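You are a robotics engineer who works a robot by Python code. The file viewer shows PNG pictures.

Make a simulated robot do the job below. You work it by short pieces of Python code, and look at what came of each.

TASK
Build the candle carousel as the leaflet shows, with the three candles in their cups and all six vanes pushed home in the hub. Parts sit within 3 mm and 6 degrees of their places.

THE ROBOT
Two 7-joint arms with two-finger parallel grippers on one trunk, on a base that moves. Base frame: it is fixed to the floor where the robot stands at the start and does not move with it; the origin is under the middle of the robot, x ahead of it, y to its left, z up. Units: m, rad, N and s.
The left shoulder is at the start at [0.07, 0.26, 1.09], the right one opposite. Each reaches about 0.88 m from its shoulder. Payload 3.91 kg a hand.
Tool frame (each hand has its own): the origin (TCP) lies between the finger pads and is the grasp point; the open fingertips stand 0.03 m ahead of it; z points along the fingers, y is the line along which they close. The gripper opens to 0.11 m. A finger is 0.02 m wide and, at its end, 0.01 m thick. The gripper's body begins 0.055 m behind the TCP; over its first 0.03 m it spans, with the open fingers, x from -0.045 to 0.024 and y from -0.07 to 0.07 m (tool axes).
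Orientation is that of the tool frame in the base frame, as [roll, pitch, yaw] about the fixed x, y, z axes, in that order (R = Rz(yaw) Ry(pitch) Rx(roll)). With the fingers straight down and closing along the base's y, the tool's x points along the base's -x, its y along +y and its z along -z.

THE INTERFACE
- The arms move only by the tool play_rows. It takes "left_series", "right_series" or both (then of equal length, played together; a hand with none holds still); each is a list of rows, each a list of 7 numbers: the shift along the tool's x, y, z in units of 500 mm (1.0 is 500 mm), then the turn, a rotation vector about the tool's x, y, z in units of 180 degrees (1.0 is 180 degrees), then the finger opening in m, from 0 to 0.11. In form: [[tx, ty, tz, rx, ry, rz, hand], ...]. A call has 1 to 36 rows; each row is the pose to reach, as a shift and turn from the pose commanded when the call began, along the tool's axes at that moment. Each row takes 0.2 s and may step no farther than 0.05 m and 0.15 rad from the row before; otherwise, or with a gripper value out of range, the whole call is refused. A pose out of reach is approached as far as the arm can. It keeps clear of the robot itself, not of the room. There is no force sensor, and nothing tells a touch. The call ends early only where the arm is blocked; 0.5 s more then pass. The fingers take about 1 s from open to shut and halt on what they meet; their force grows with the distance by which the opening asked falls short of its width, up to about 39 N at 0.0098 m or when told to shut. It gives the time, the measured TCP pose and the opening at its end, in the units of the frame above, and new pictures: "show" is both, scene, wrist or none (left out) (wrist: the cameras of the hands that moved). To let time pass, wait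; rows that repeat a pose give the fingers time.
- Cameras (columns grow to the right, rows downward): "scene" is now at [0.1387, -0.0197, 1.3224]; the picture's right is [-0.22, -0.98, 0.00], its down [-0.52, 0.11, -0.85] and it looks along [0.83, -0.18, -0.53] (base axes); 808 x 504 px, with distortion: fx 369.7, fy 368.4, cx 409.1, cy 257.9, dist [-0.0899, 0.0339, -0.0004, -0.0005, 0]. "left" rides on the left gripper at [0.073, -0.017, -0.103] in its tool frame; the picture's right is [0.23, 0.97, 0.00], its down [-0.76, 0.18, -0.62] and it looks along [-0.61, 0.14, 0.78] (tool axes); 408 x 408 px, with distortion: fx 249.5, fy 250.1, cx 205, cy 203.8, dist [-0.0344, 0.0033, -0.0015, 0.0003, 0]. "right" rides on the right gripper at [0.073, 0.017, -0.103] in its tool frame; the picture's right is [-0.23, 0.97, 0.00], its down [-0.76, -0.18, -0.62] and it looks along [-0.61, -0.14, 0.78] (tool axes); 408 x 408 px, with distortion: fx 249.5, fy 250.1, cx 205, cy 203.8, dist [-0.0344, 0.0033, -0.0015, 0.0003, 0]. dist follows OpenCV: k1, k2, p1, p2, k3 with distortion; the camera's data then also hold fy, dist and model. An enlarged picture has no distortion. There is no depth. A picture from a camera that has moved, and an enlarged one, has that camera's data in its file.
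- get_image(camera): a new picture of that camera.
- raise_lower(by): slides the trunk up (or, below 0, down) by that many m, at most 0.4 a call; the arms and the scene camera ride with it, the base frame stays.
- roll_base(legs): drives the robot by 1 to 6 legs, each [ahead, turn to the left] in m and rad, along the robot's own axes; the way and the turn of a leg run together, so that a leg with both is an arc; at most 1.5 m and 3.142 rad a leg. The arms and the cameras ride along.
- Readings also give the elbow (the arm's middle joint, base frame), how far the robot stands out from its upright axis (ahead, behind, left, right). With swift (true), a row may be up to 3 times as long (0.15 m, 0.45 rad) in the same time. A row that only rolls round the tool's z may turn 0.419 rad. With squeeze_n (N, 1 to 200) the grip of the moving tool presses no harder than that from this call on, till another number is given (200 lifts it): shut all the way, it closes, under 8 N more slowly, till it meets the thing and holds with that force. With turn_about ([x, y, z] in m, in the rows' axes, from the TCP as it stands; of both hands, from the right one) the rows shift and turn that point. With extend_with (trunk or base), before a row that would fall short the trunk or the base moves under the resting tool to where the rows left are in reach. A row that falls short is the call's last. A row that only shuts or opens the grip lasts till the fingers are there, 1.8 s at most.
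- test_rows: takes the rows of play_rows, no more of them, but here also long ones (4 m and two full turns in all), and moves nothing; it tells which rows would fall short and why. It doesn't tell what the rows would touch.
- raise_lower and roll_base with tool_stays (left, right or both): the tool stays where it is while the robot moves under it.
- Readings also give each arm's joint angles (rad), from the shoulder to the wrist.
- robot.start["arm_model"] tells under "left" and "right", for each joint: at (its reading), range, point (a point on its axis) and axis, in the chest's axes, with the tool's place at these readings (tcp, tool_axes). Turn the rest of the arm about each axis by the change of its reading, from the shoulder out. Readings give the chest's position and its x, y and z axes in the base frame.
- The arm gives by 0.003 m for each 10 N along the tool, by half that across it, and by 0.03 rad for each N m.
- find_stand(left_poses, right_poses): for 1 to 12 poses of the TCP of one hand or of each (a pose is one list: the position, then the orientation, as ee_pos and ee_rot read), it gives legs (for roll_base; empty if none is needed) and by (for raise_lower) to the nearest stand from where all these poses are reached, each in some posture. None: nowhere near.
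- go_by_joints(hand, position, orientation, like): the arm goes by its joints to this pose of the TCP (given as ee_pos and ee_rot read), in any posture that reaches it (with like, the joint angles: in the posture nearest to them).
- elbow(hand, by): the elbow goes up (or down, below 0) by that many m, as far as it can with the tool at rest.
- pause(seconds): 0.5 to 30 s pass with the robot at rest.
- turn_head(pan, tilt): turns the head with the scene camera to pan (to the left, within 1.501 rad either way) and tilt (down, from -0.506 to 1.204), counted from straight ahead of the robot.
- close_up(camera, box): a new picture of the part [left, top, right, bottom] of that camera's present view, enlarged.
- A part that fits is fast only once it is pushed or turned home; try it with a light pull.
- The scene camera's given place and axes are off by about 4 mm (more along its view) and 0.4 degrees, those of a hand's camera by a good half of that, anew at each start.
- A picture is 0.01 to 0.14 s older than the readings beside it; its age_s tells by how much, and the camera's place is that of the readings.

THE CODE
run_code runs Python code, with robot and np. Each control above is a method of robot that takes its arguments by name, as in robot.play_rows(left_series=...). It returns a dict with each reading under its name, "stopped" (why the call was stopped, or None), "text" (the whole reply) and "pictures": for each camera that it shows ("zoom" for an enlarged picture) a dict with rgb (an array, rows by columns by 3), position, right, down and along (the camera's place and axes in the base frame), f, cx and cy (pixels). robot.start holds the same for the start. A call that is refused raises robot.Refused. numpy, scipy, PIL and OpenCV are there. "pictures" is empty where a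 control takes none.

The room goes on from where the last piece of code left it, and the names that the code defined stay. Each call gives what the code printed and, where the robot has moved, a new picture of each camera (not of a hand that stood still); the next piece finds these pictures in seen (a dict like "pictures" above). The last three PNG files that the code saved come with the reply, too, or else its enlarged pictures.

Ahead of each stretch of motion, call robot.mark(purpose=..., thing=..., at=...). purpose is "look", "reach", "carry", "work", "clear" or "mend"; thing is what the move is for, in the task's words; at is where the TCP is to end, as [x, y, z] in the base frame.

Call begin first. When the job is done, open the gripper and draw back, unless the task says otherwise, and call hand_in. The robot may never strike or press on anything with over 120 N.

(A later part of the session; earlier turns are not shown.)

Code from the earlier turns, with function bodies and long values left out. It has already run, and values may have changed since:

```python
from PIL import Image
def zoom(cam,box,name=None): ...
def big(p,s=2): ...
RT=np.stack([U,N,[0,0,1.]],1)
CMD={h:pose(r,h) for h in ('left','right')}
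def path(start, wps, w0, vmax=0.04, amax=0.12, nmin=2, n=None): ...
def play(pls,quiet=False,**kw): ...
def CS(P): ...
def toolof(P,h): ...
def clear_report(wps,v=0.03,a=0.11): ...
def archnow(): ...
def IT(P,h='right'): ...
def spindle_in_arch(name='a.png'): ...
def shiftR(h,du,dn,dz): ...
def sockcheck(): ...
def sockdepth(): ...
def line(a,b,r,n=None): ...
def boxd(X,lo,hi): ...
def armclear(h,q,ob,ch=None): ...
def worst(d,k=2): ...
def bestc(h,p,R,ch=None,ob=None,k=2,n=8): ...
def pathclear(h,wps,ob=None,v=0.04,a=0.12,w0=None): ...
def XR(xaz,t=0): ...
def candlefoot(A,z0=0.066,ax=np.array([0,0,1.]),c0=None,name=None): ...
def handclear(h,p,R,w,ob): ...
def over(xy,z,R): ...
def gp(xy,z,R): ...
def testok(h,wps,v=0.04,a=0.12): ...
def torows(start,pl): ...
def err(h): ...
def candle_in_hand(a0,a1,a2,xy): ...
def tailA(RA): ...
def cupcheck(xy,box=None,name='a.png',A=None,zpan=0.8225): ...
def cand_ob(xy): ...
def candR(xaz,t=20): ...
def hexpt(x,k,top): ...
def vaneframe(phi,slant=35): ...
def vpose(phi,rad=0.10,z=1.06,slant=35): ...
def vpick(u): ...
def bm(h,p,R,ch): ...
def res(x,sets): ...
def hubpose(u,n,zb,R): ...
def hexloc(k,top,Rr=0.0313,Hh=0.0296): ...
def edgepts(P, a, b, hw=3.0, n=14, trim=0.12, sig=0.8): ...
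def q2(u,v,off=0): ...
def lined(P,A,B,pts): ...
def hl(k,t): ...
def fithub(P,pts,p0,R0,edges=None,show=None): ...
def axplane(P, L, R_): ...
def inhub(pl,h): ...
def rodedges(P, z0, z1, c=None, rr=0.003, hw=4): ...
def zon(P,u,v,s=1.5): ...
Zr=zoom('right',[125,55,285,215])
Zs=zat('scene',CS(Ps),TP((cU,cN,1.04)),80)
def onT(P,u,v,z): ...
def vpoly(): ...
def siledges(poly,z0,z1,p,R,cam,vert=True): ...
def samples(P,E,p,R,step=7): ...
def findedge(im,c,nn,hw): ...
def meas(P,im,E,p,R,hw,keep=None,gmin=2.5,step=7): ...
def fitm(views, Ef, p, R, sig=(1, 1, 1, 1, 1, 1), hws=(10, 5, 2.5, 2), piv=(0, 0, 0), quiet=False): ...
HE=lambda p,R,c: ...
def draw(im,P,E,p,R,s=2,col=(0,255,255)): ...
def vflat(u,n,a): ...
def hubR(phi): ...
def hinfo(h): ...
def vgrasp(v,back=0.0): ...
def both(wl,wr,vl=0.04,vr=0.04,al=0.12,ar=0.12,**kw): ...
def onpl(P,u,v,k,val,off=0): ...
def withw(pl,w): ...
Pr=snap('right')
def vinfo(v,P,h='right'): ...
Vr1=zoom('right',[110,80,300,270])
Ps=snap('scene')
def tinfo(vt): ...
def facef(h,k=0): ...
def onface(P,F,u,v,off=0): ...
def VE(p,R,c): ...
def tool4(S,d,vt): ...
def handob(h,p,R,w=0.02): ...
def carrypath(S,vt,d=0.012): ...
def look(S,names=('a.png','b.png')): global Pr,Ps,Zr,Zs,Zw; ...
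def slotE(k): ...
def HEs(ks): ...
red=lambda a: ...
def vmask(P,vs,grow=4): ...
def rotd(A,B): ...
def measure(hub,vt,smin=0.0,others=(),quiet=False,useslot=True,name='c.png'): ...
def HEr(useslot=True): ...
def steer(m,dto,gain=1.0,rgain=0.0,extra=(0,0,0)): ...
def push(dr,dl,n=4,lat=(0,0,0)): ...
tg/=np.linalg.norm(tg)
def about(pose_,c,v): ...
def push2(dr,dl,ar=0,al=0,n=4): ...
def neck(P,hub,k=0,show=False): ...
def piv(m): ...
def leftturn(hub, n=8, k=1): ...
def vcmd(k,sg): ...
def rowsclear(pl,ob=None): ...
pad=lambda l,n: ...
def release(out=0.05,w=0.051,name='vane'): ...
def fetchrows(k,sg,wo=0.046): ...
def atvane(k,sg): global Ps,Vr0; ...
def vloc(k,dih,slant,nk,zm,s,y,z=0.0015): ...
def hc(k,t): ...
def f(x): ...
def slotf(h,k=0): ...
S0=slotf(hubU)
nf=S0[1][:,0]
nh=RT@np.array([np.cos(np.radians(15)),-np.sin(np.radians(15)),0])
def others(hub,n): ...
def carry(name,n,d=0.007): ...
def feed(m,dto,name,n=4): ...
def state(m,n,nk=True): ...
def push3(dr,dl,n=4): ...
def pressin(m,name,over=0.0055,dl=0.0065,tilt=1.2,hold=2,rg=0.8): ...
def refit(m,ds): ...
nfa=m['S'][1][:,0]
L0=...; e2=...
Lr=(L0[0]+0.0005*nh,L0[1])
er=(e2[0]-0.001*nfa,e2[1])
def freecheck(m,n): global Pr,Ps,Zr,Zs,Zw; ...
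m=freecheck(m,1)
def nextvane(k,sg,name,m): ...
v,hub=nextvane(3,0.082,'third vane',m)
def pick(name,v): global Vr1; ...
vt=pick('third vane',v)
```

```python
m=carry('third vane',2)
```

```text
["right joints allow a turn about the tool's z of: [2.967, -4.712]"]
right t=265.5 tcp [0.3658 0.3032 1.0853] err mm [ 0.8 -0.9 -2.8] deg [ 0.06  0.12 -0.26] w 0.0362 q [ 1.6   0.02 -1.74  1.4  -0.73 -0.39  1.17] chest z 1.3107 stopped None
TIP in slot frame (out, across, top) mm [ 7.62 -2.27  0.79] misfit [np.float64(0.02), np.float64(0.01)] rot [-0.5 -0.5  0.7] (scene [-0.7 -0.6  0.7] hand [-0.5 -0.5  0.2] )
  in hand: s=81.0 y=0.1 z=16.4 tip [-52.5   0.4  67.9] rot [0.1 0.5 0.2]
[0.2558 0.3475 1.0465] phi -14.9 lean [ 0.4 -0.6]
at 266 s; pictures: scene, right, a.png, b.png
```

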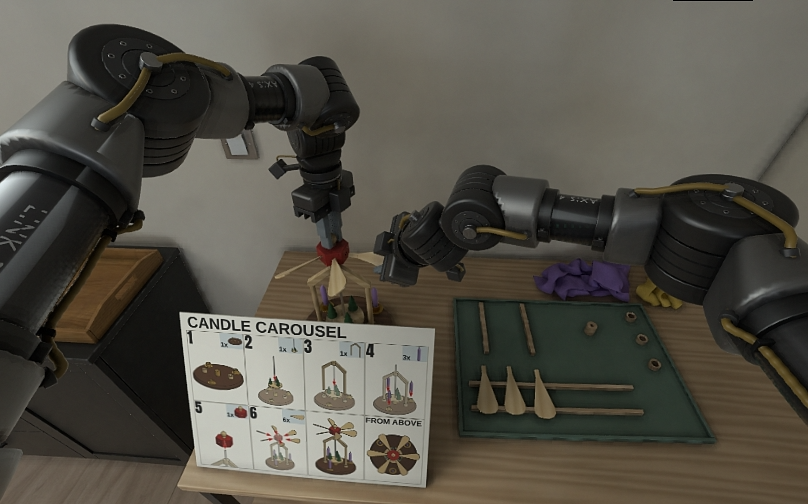

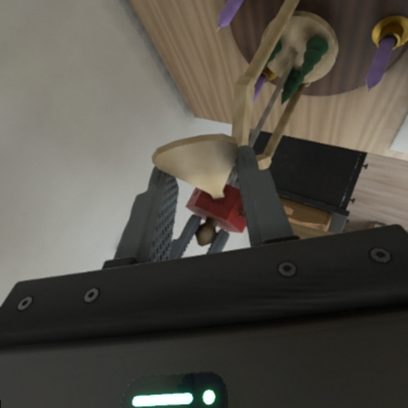

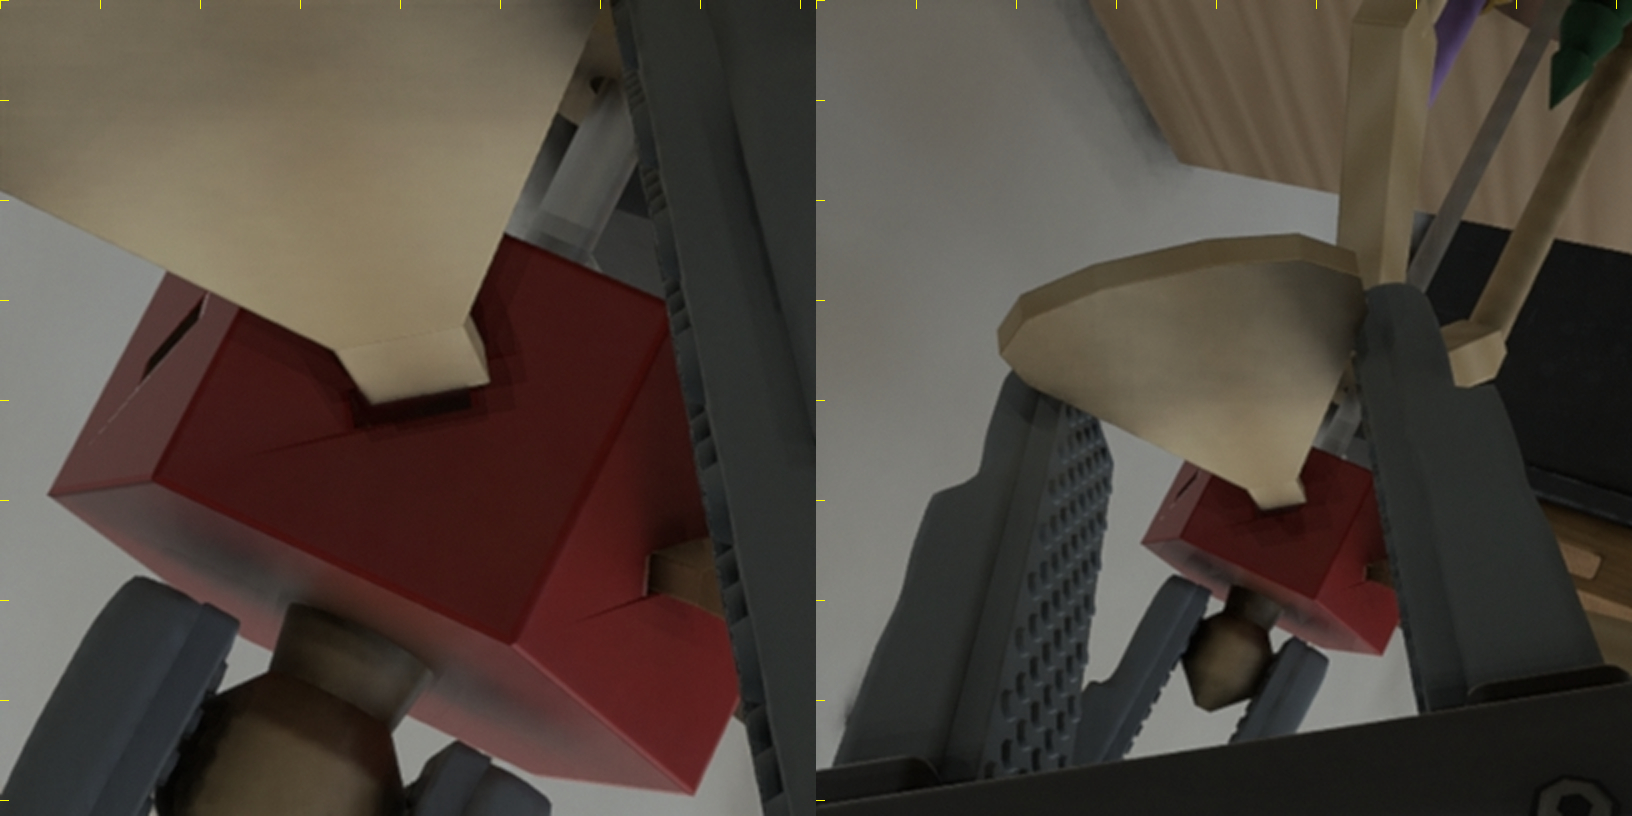

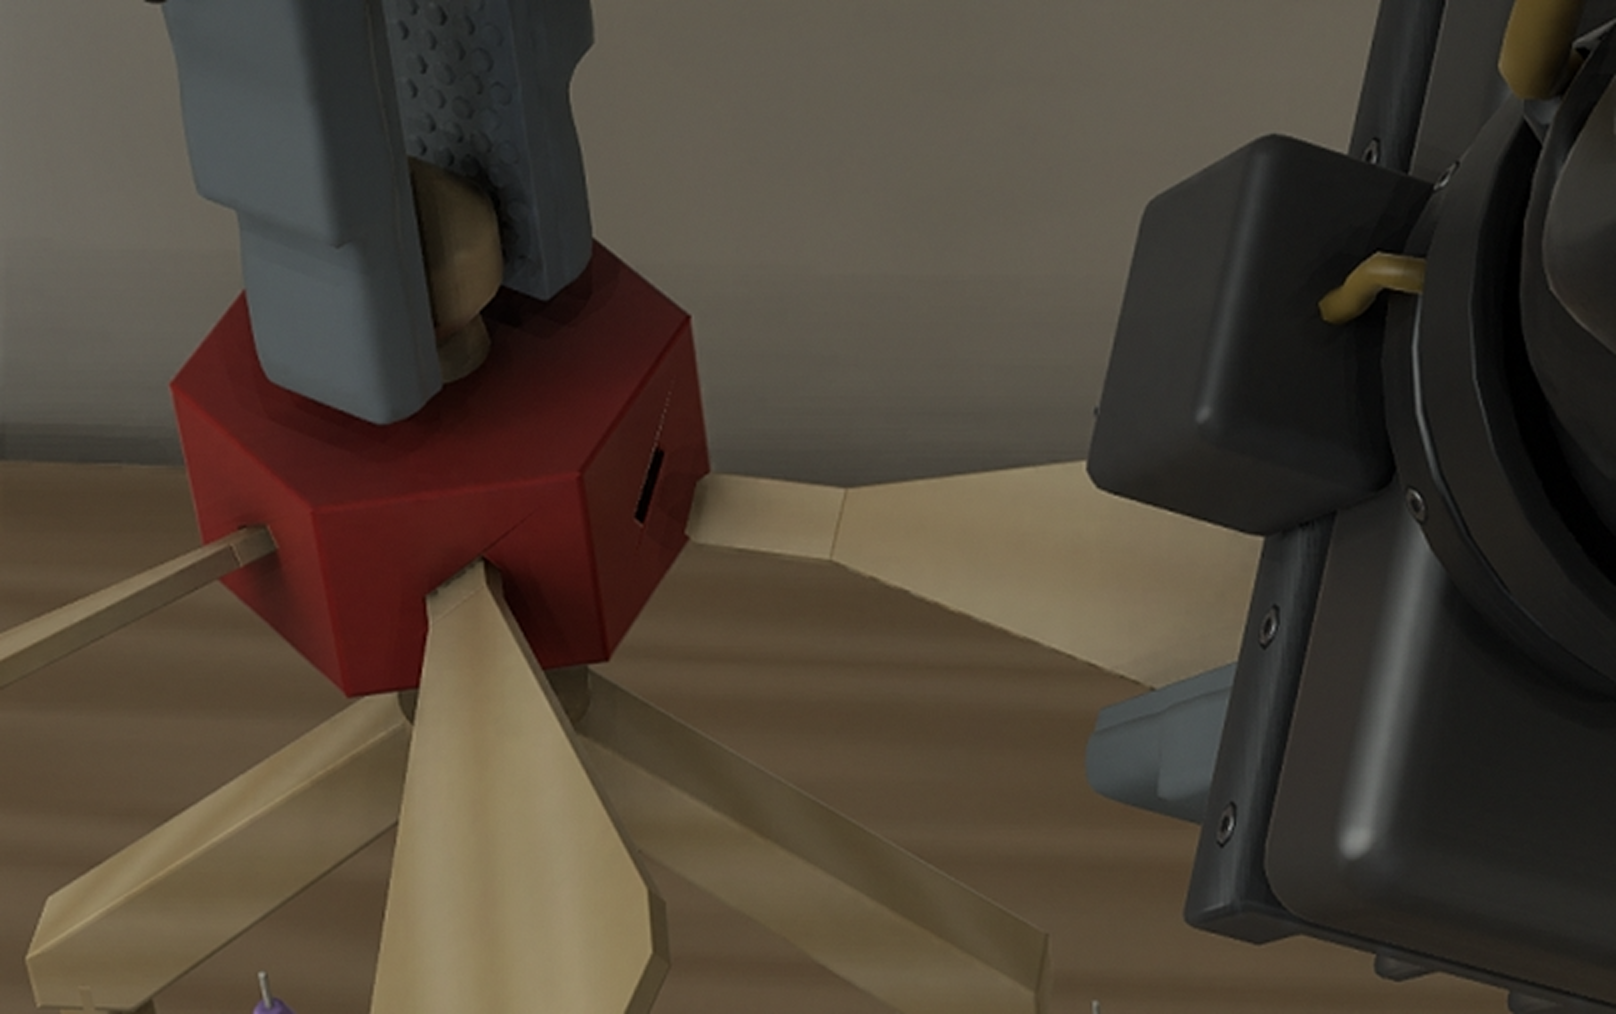

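```python
import inspect
e=steer(m,0.0035,1.0,0.7)
robot.mark(purpose='carry',thing='third vane',at=list(map(float,e[0])))
r=play({'right':path(CMD['right'],[e],0.0,n=2)})
look(S0); m=measure(m['hub'],m['vt'],others=others(m['hub'],2),quiet=True);tinfo(m['vt']);print(hinfo(m['hub']))
```

```text
["right joints allow a turn about the tool's z of: [3.142, -4.712]"]
right t=266.4 tcp [0.3623 0.306  1.0862] err mm [ 0.6 -1.1 -1.3] deg [-0.11  0.22 -0.02] w 0.0362 q [ 1.59  0.01 -1.74  1.39 -0.71 -0.39  1.15] chest z 1.3107 stopped None
TIP in slot frame (out, across, top) mm [3.72 0.89 0.66] misfit [np.float64(0.02), np.float64(0.01)] rot [-0.2 -0.   0.3] (scene [-0.3 -0.   0.3] hand [-0.2 -0.  -0.2] )
  in hand: s=81.0 y=0.1 z=16.3 tip [-52.4   0.4  67.9] rot [0.1 0.5 0.2]
[0.2556 0.3475 1.0464] phi -14.9 lean [ 0.5 -0.6]
at 266 s; pictures: scene, right, a.png, b.png
```

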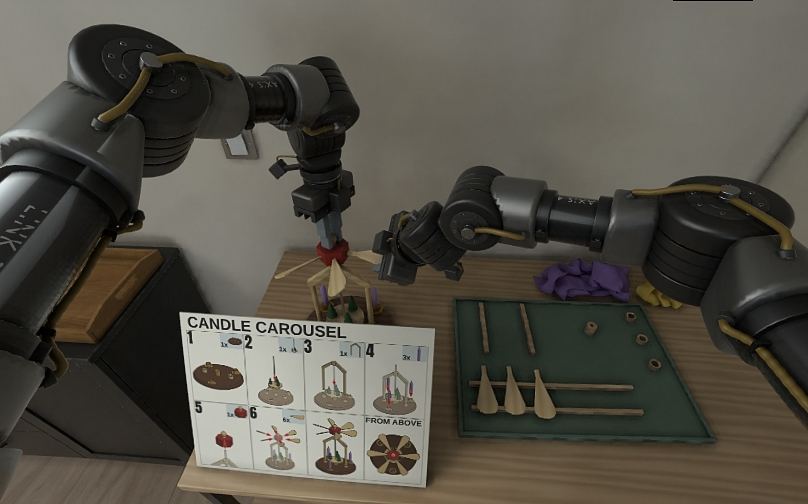

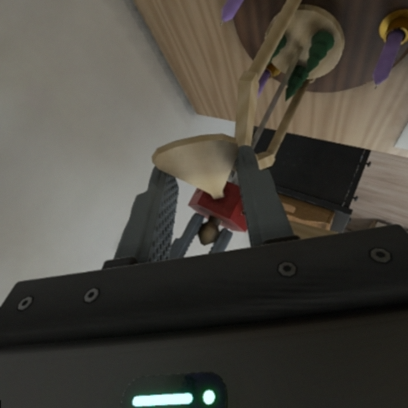

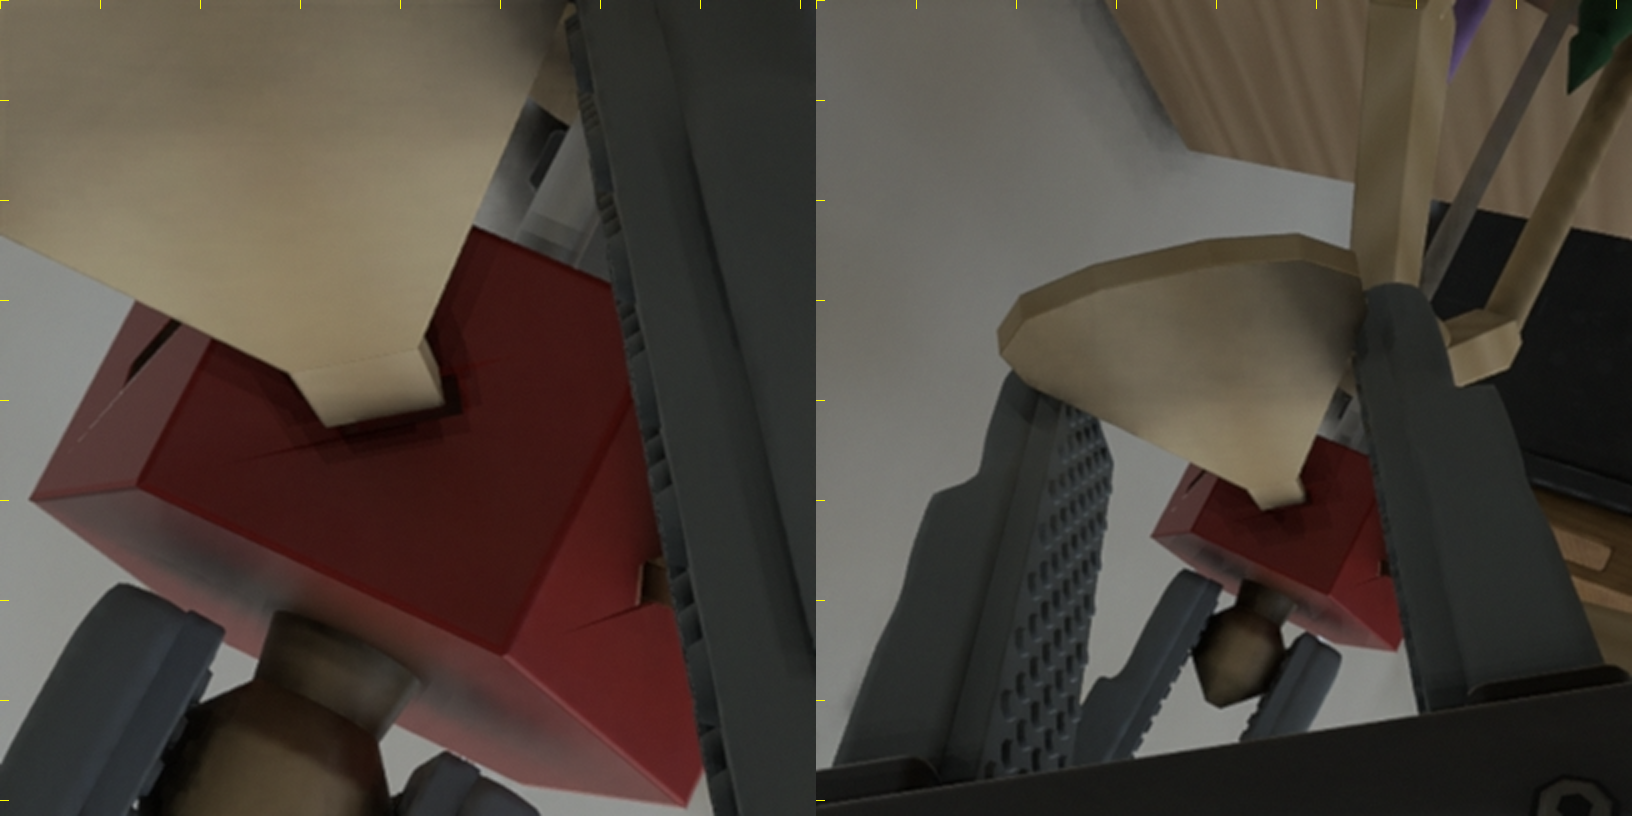

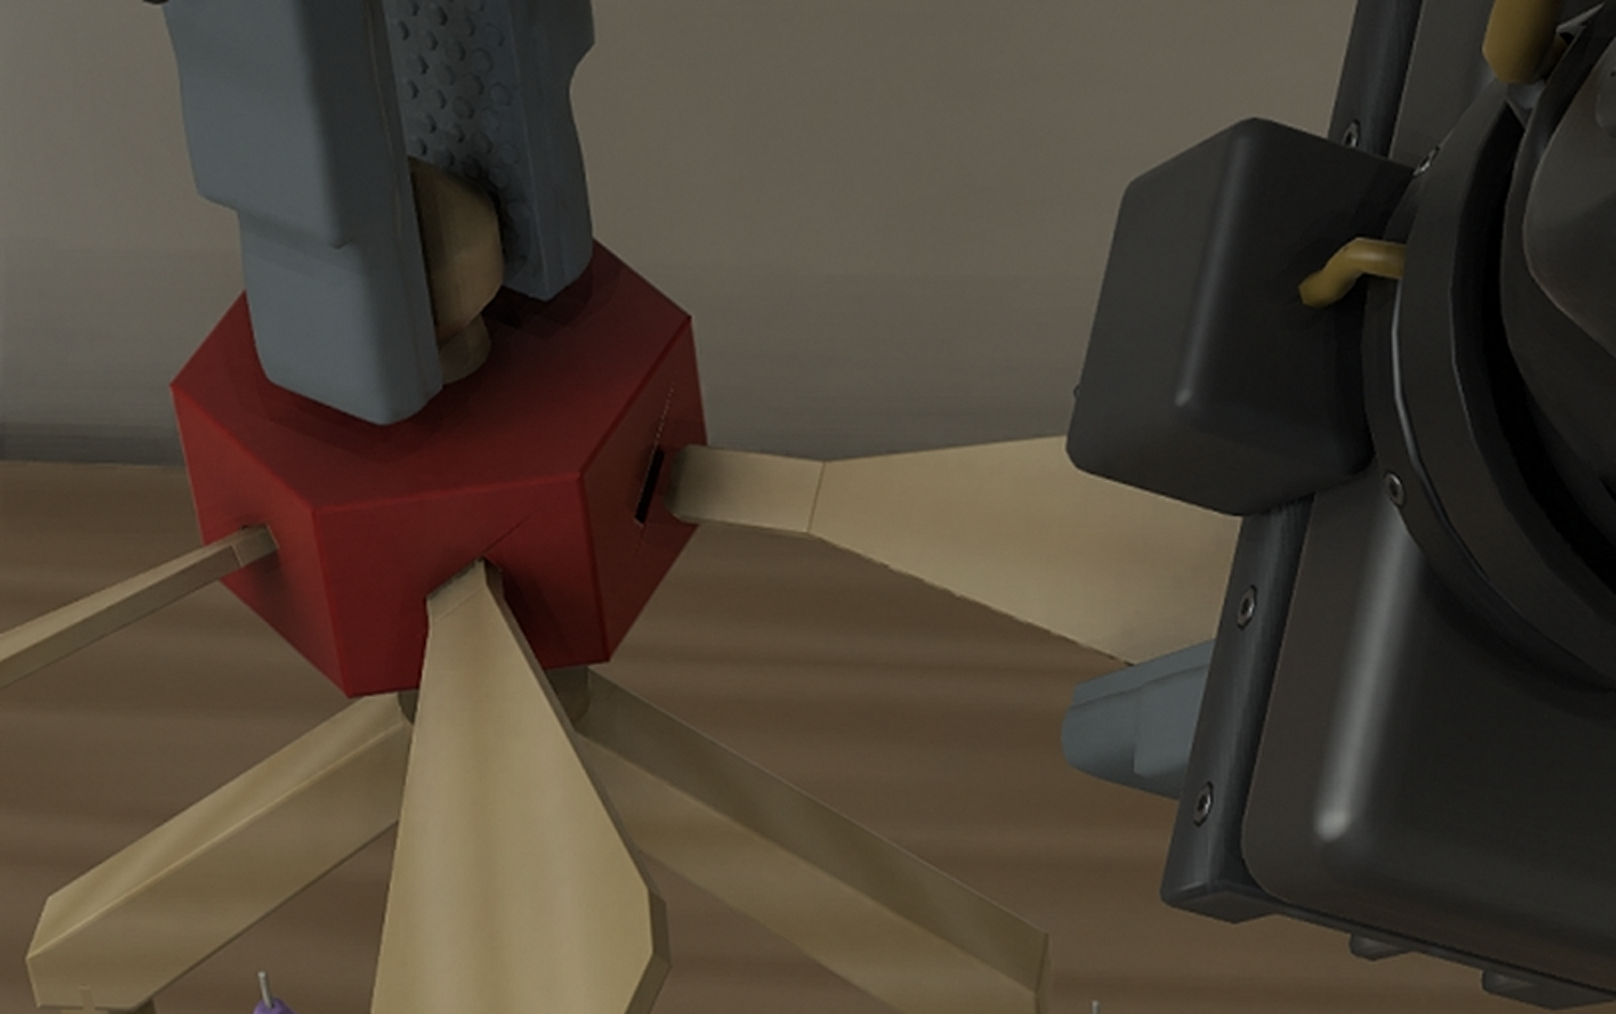

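```python
r=feed(m,-0.011,'third vane')
m=state(m,2)
```

```text
["right joints allow a turn about the tool's z of: [3.142, -4.712]"]
right t=267.7 tcp [0.3489 0.3112 1.0837] err mm [ 1.4  0.7 -1.4] deg [-0.14  0.1   0.01] w 0.0361 q [ 1.58 -0.03 -1.74  1.32 -0.71 -0.38  1.14] chest z 1.3107 stopped None
TIP in slot frame (out, across, top) mm [-10.88   0.07   0.57] misfit [np.float64(0.11), np.float64(0.06)] rot [-0.3  0.9  0.6] (scene [-0.4  0.8  0.6] hand [-0.3  1.   0.2] )
  in hand: s=81.0 y=0.1 z=16.5 tip [-53.6   0.7  66.6] rot [0.1 1.7 0.5]
[0.2552 0.348  1.0464] phi -14.9 lean [ 0.7 -0.8]
  NECK: seam at 8.30 mm (contrast 0.098), red ends at 0.05 -> shows 8.25
at 268 s; pictures: scene, right, a.png, b.png
```

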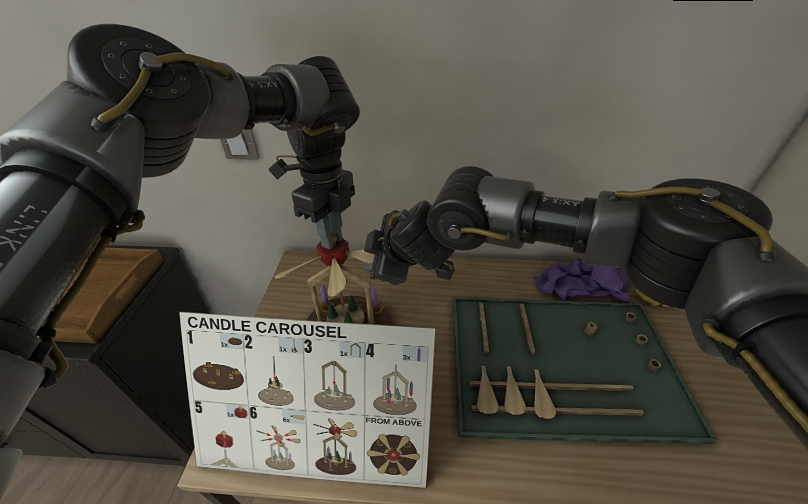

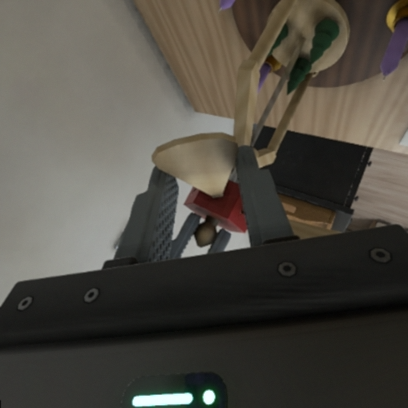

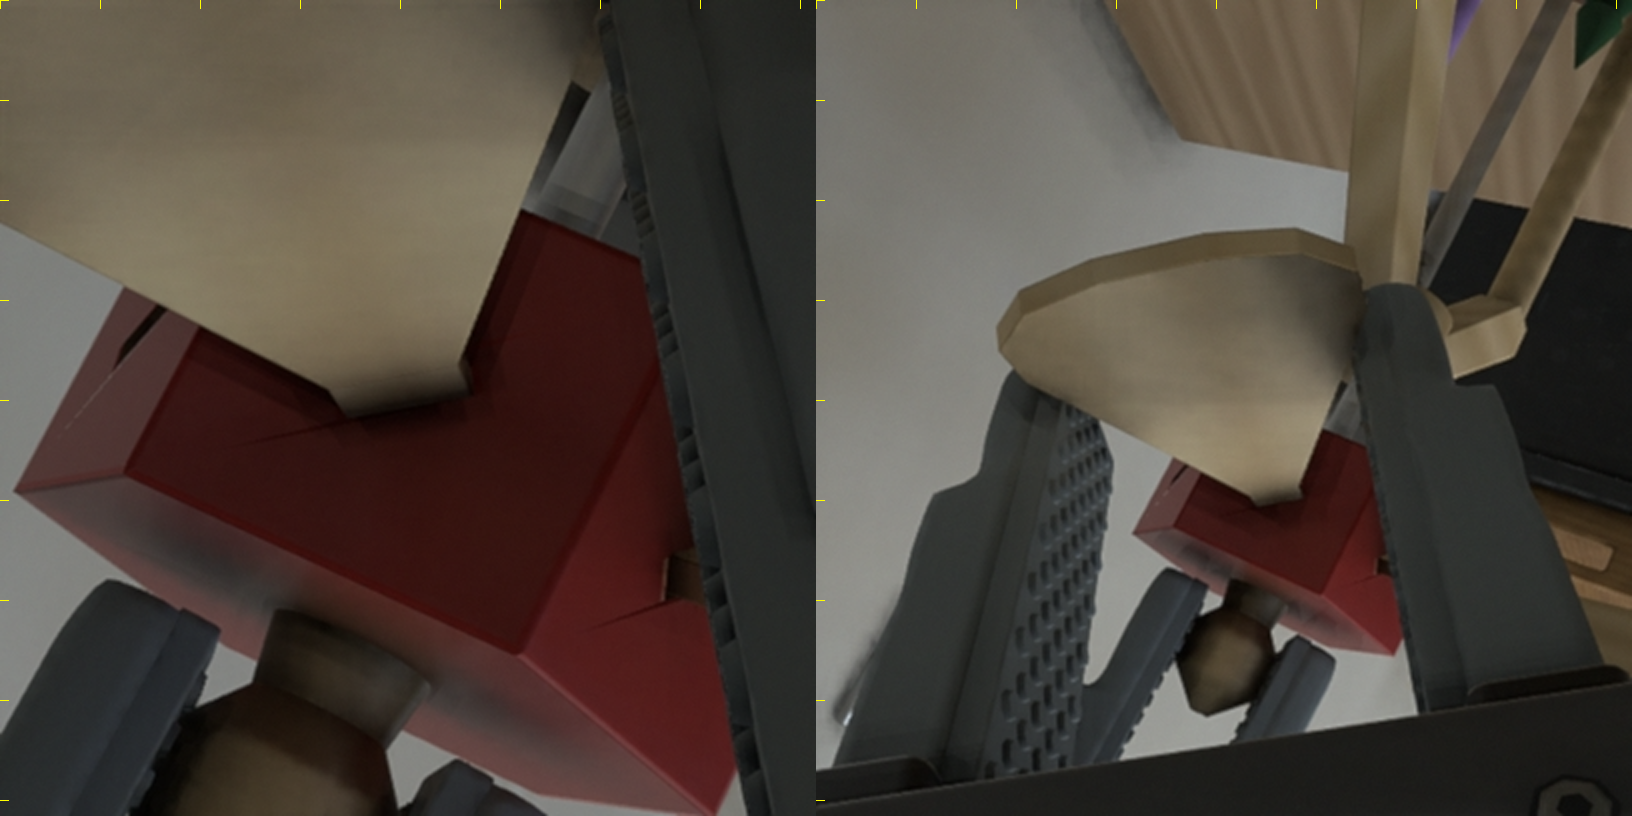

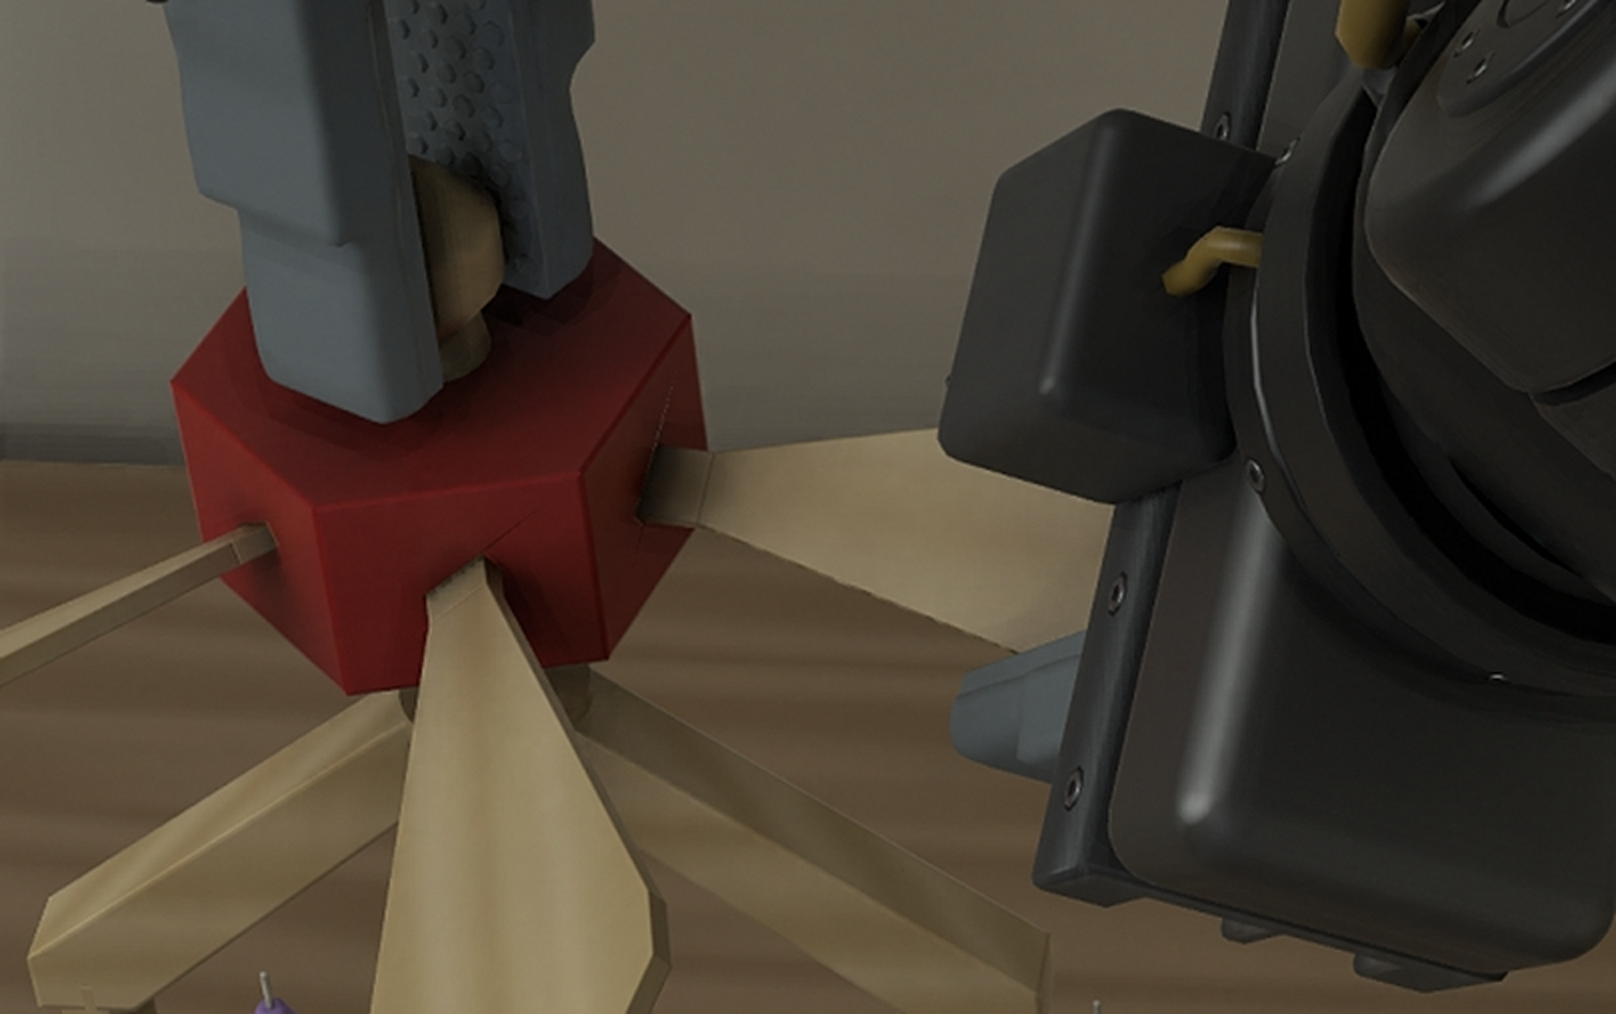

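```python
L0=CMD['left'];R0_=CMD['right']
robot.mark(purpose='work',thing='third vane',at=list(map(float,CMD['right'][0]-0.004*nf)))
r=push3(0.008,0.003)
m=state(m,2)
```

```text
["left joints allow a turn about the tool's z of: [3.665, -2.793]", "right joints allow a turn about the tool's z of: [3.142, -4.712]"]
right t=269.0 tcp [0.3438 0.3136 1.0836] err mm [ 4.1  1.  -0.6] deg [-0.32 -0.39 -0.15] w 0.0362 q [ 1.58 -0.05 -1.76  1.3  -0.7  -0.38  1.14] chest z 1.3147 stopped None
left t=269.0 tcp [0.2565 0.347  1.1091] err mm [-4.  -0.  -0.9] deg [0.24 0.6  0.44] w 0.0185 q [ 1.9   0.17 -2.33  0.97 -1.18  0.67  0.44] chest z 1.3147 stopped None
TIP in slot frame (out, across, top) mm [-14.18  -0.02   0.41] misfit [np.float64(0.07), np.float64(0.04)] rot [-0.2  0.3  1.5] (scene [-0.2  0.2  1.5] hand [-0.2  0.4  1.2] )
  in hand: s=80.7 y=0.1 z=16.6 tip [-54.1   1.4  65.7] rot [0.3 2.6 0.9]
[0.254  0.348  1.0467] phi -14.7 lean [ 1.8 -1.1]
  NECK: seam at 5.05 mm (contrast 0.048), red ends at 0.05 -> shows 5.00
at 269 s; pictures: scene, right, a.png, b.png
```

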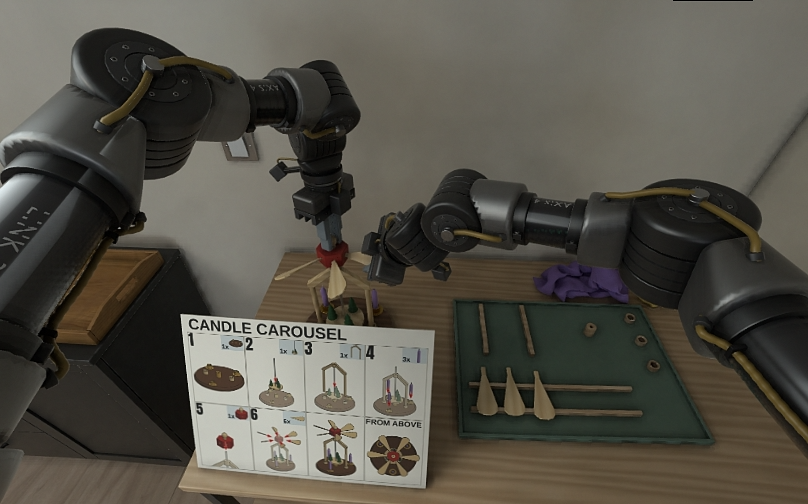

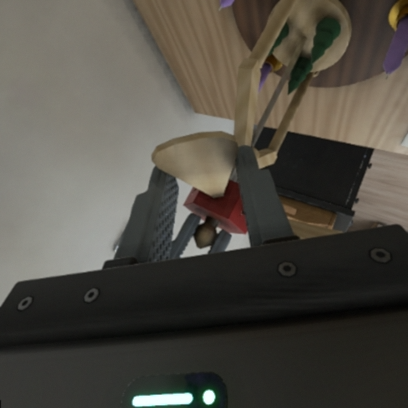

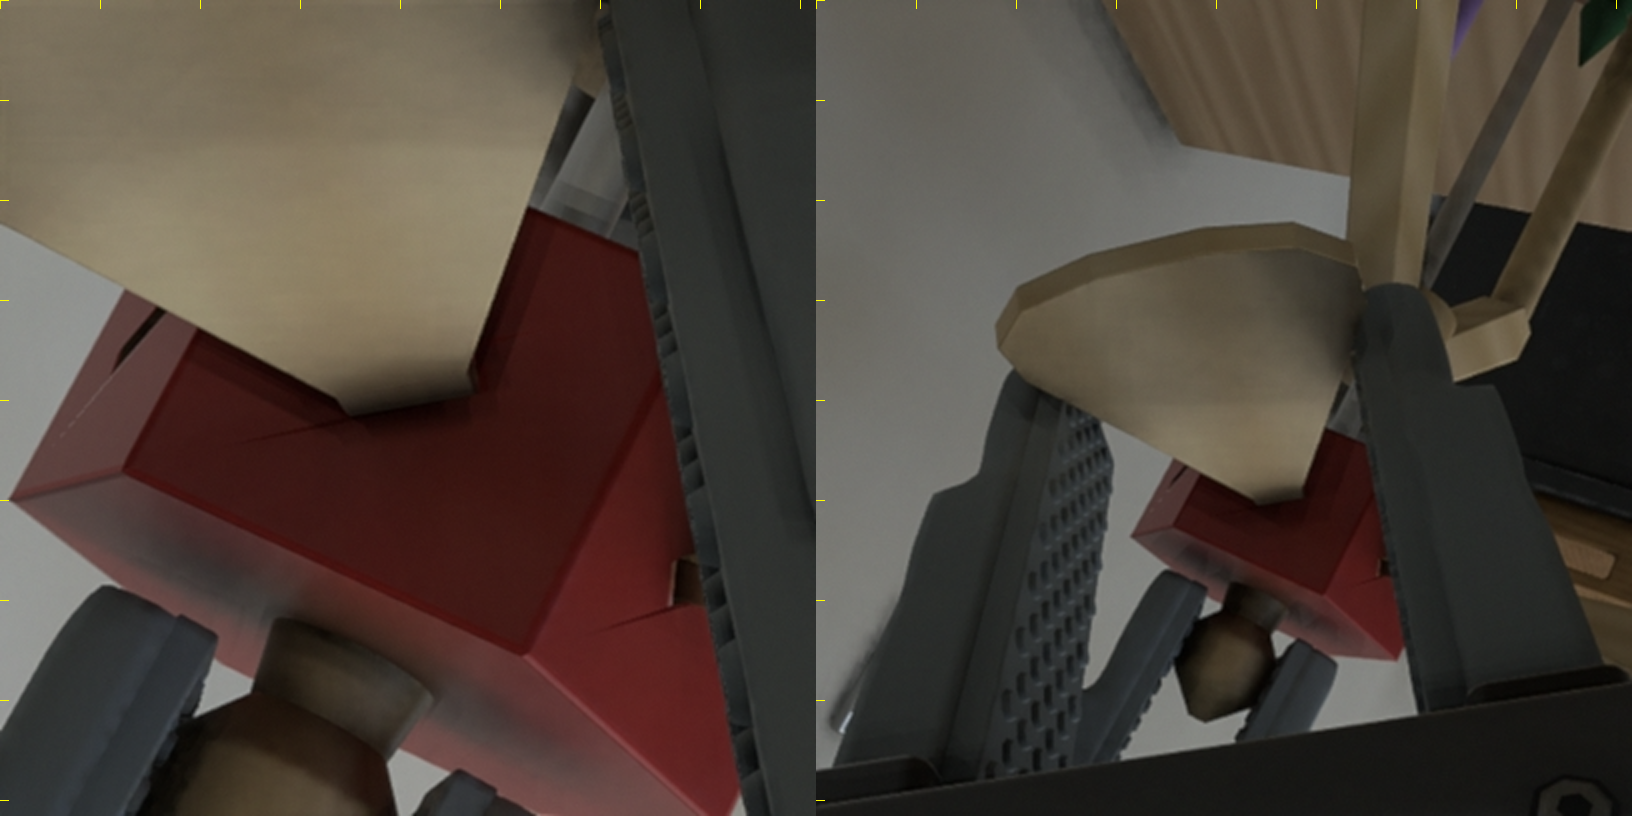

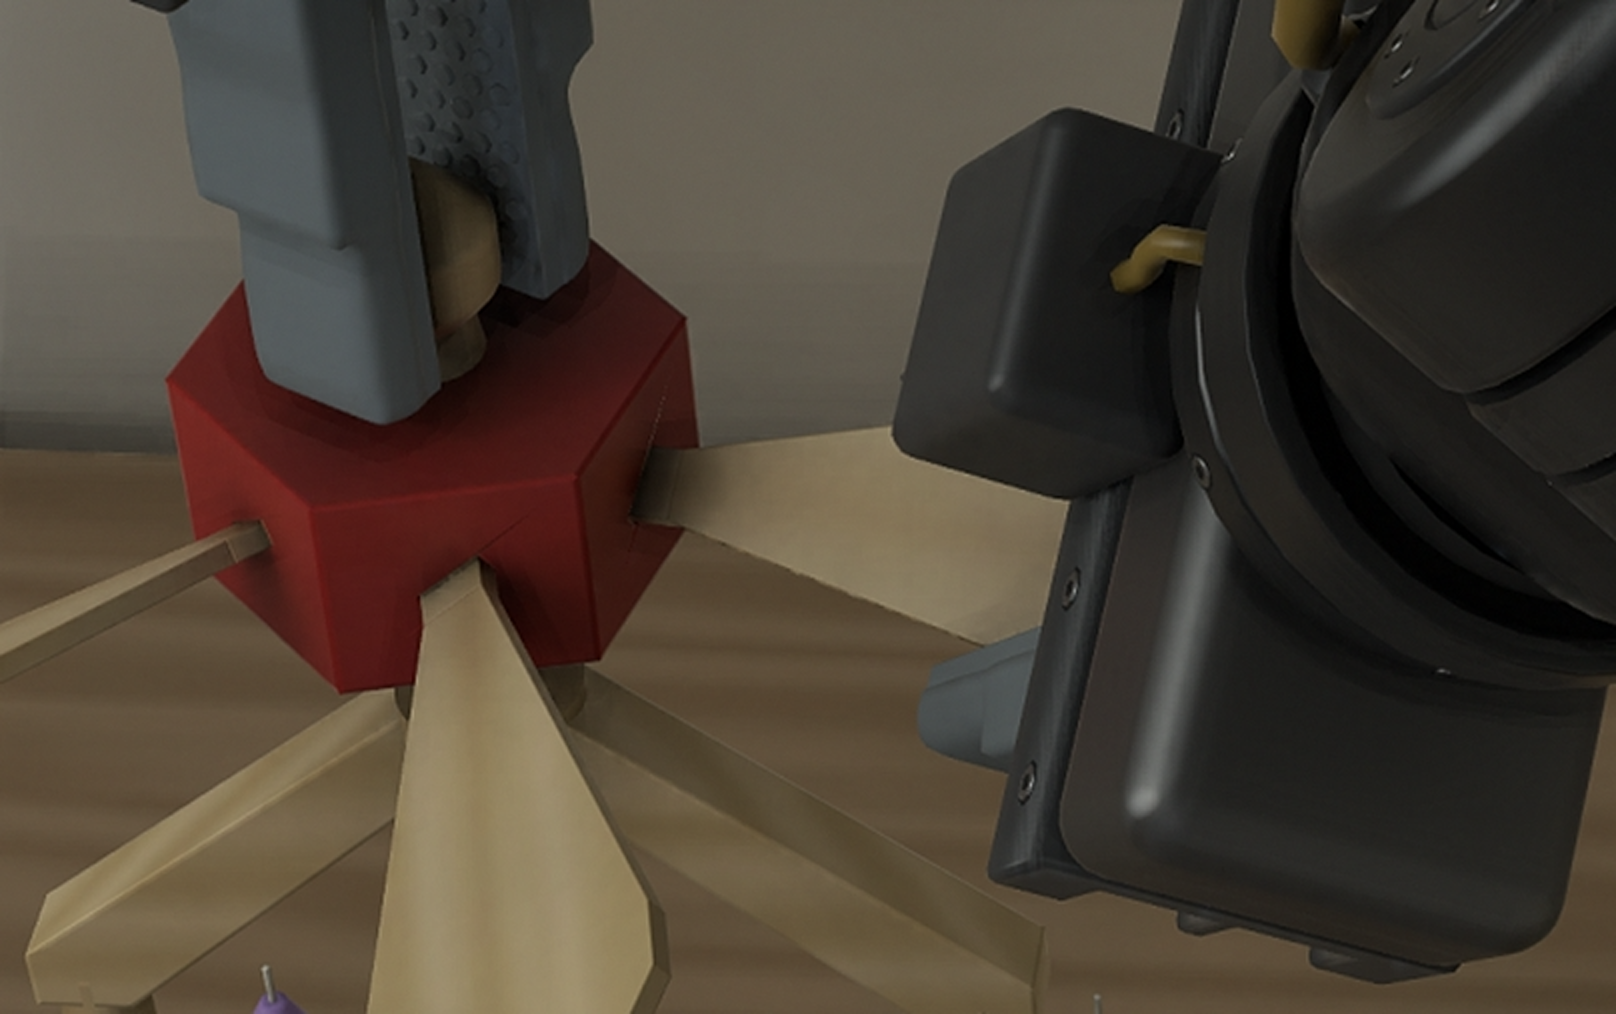

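```python
def letgo(name,dr=0.002,dl=0.003,out=0.05,w=0.051):
    pr,Rr=CMD['right'];pl_,Rl=CMD['left'];p0=pr+dr*nf;a=p0+out*nf+RT@np.array([0,0.002,0.003]);L1=(pl_-dl*nh,Rl)
    robot.mark(purpose='clear',thing=name,at=list(map(float,a)))
    rr=path((pr,Rr),[(p0,Rr)],0.0,n=2)+[(p0,Rr,w)]*2+withw(path((p0,Rr),[(a,Rr)],w,n=4),w)
    ll=path((pl_,Rl),[L1],0.0,n=2)
    return play({'right':rr,'left':ll},quiet=True)
r=letgo('third vane')
m=freecheck(m,2)
```

```text
["left joints allow a turn about the tool's z of: [3.665, -2.793]", "right joints allow a turn about the tool's z of: [2.967, -4.712]"]
TIP in slot frame (out, across, top) mm [-14.02  -0.06   0.68] misfit [np.float64(0.12), np.float64(0.06)] rot [-0.   2.5  0.8] (scene [-0.   2.4  0.8] hand [-0.   2.5  0.5] )
[0.2551 0.3471 1.0466] phi -15.2 lean [ 1.2 -0.7]
  NECK: seam at 5.50 mm (contrast 0.066), red ends at 0.05 -> shows 5.45
at 271 s; pictures: scene, right, a.png, b.png
```

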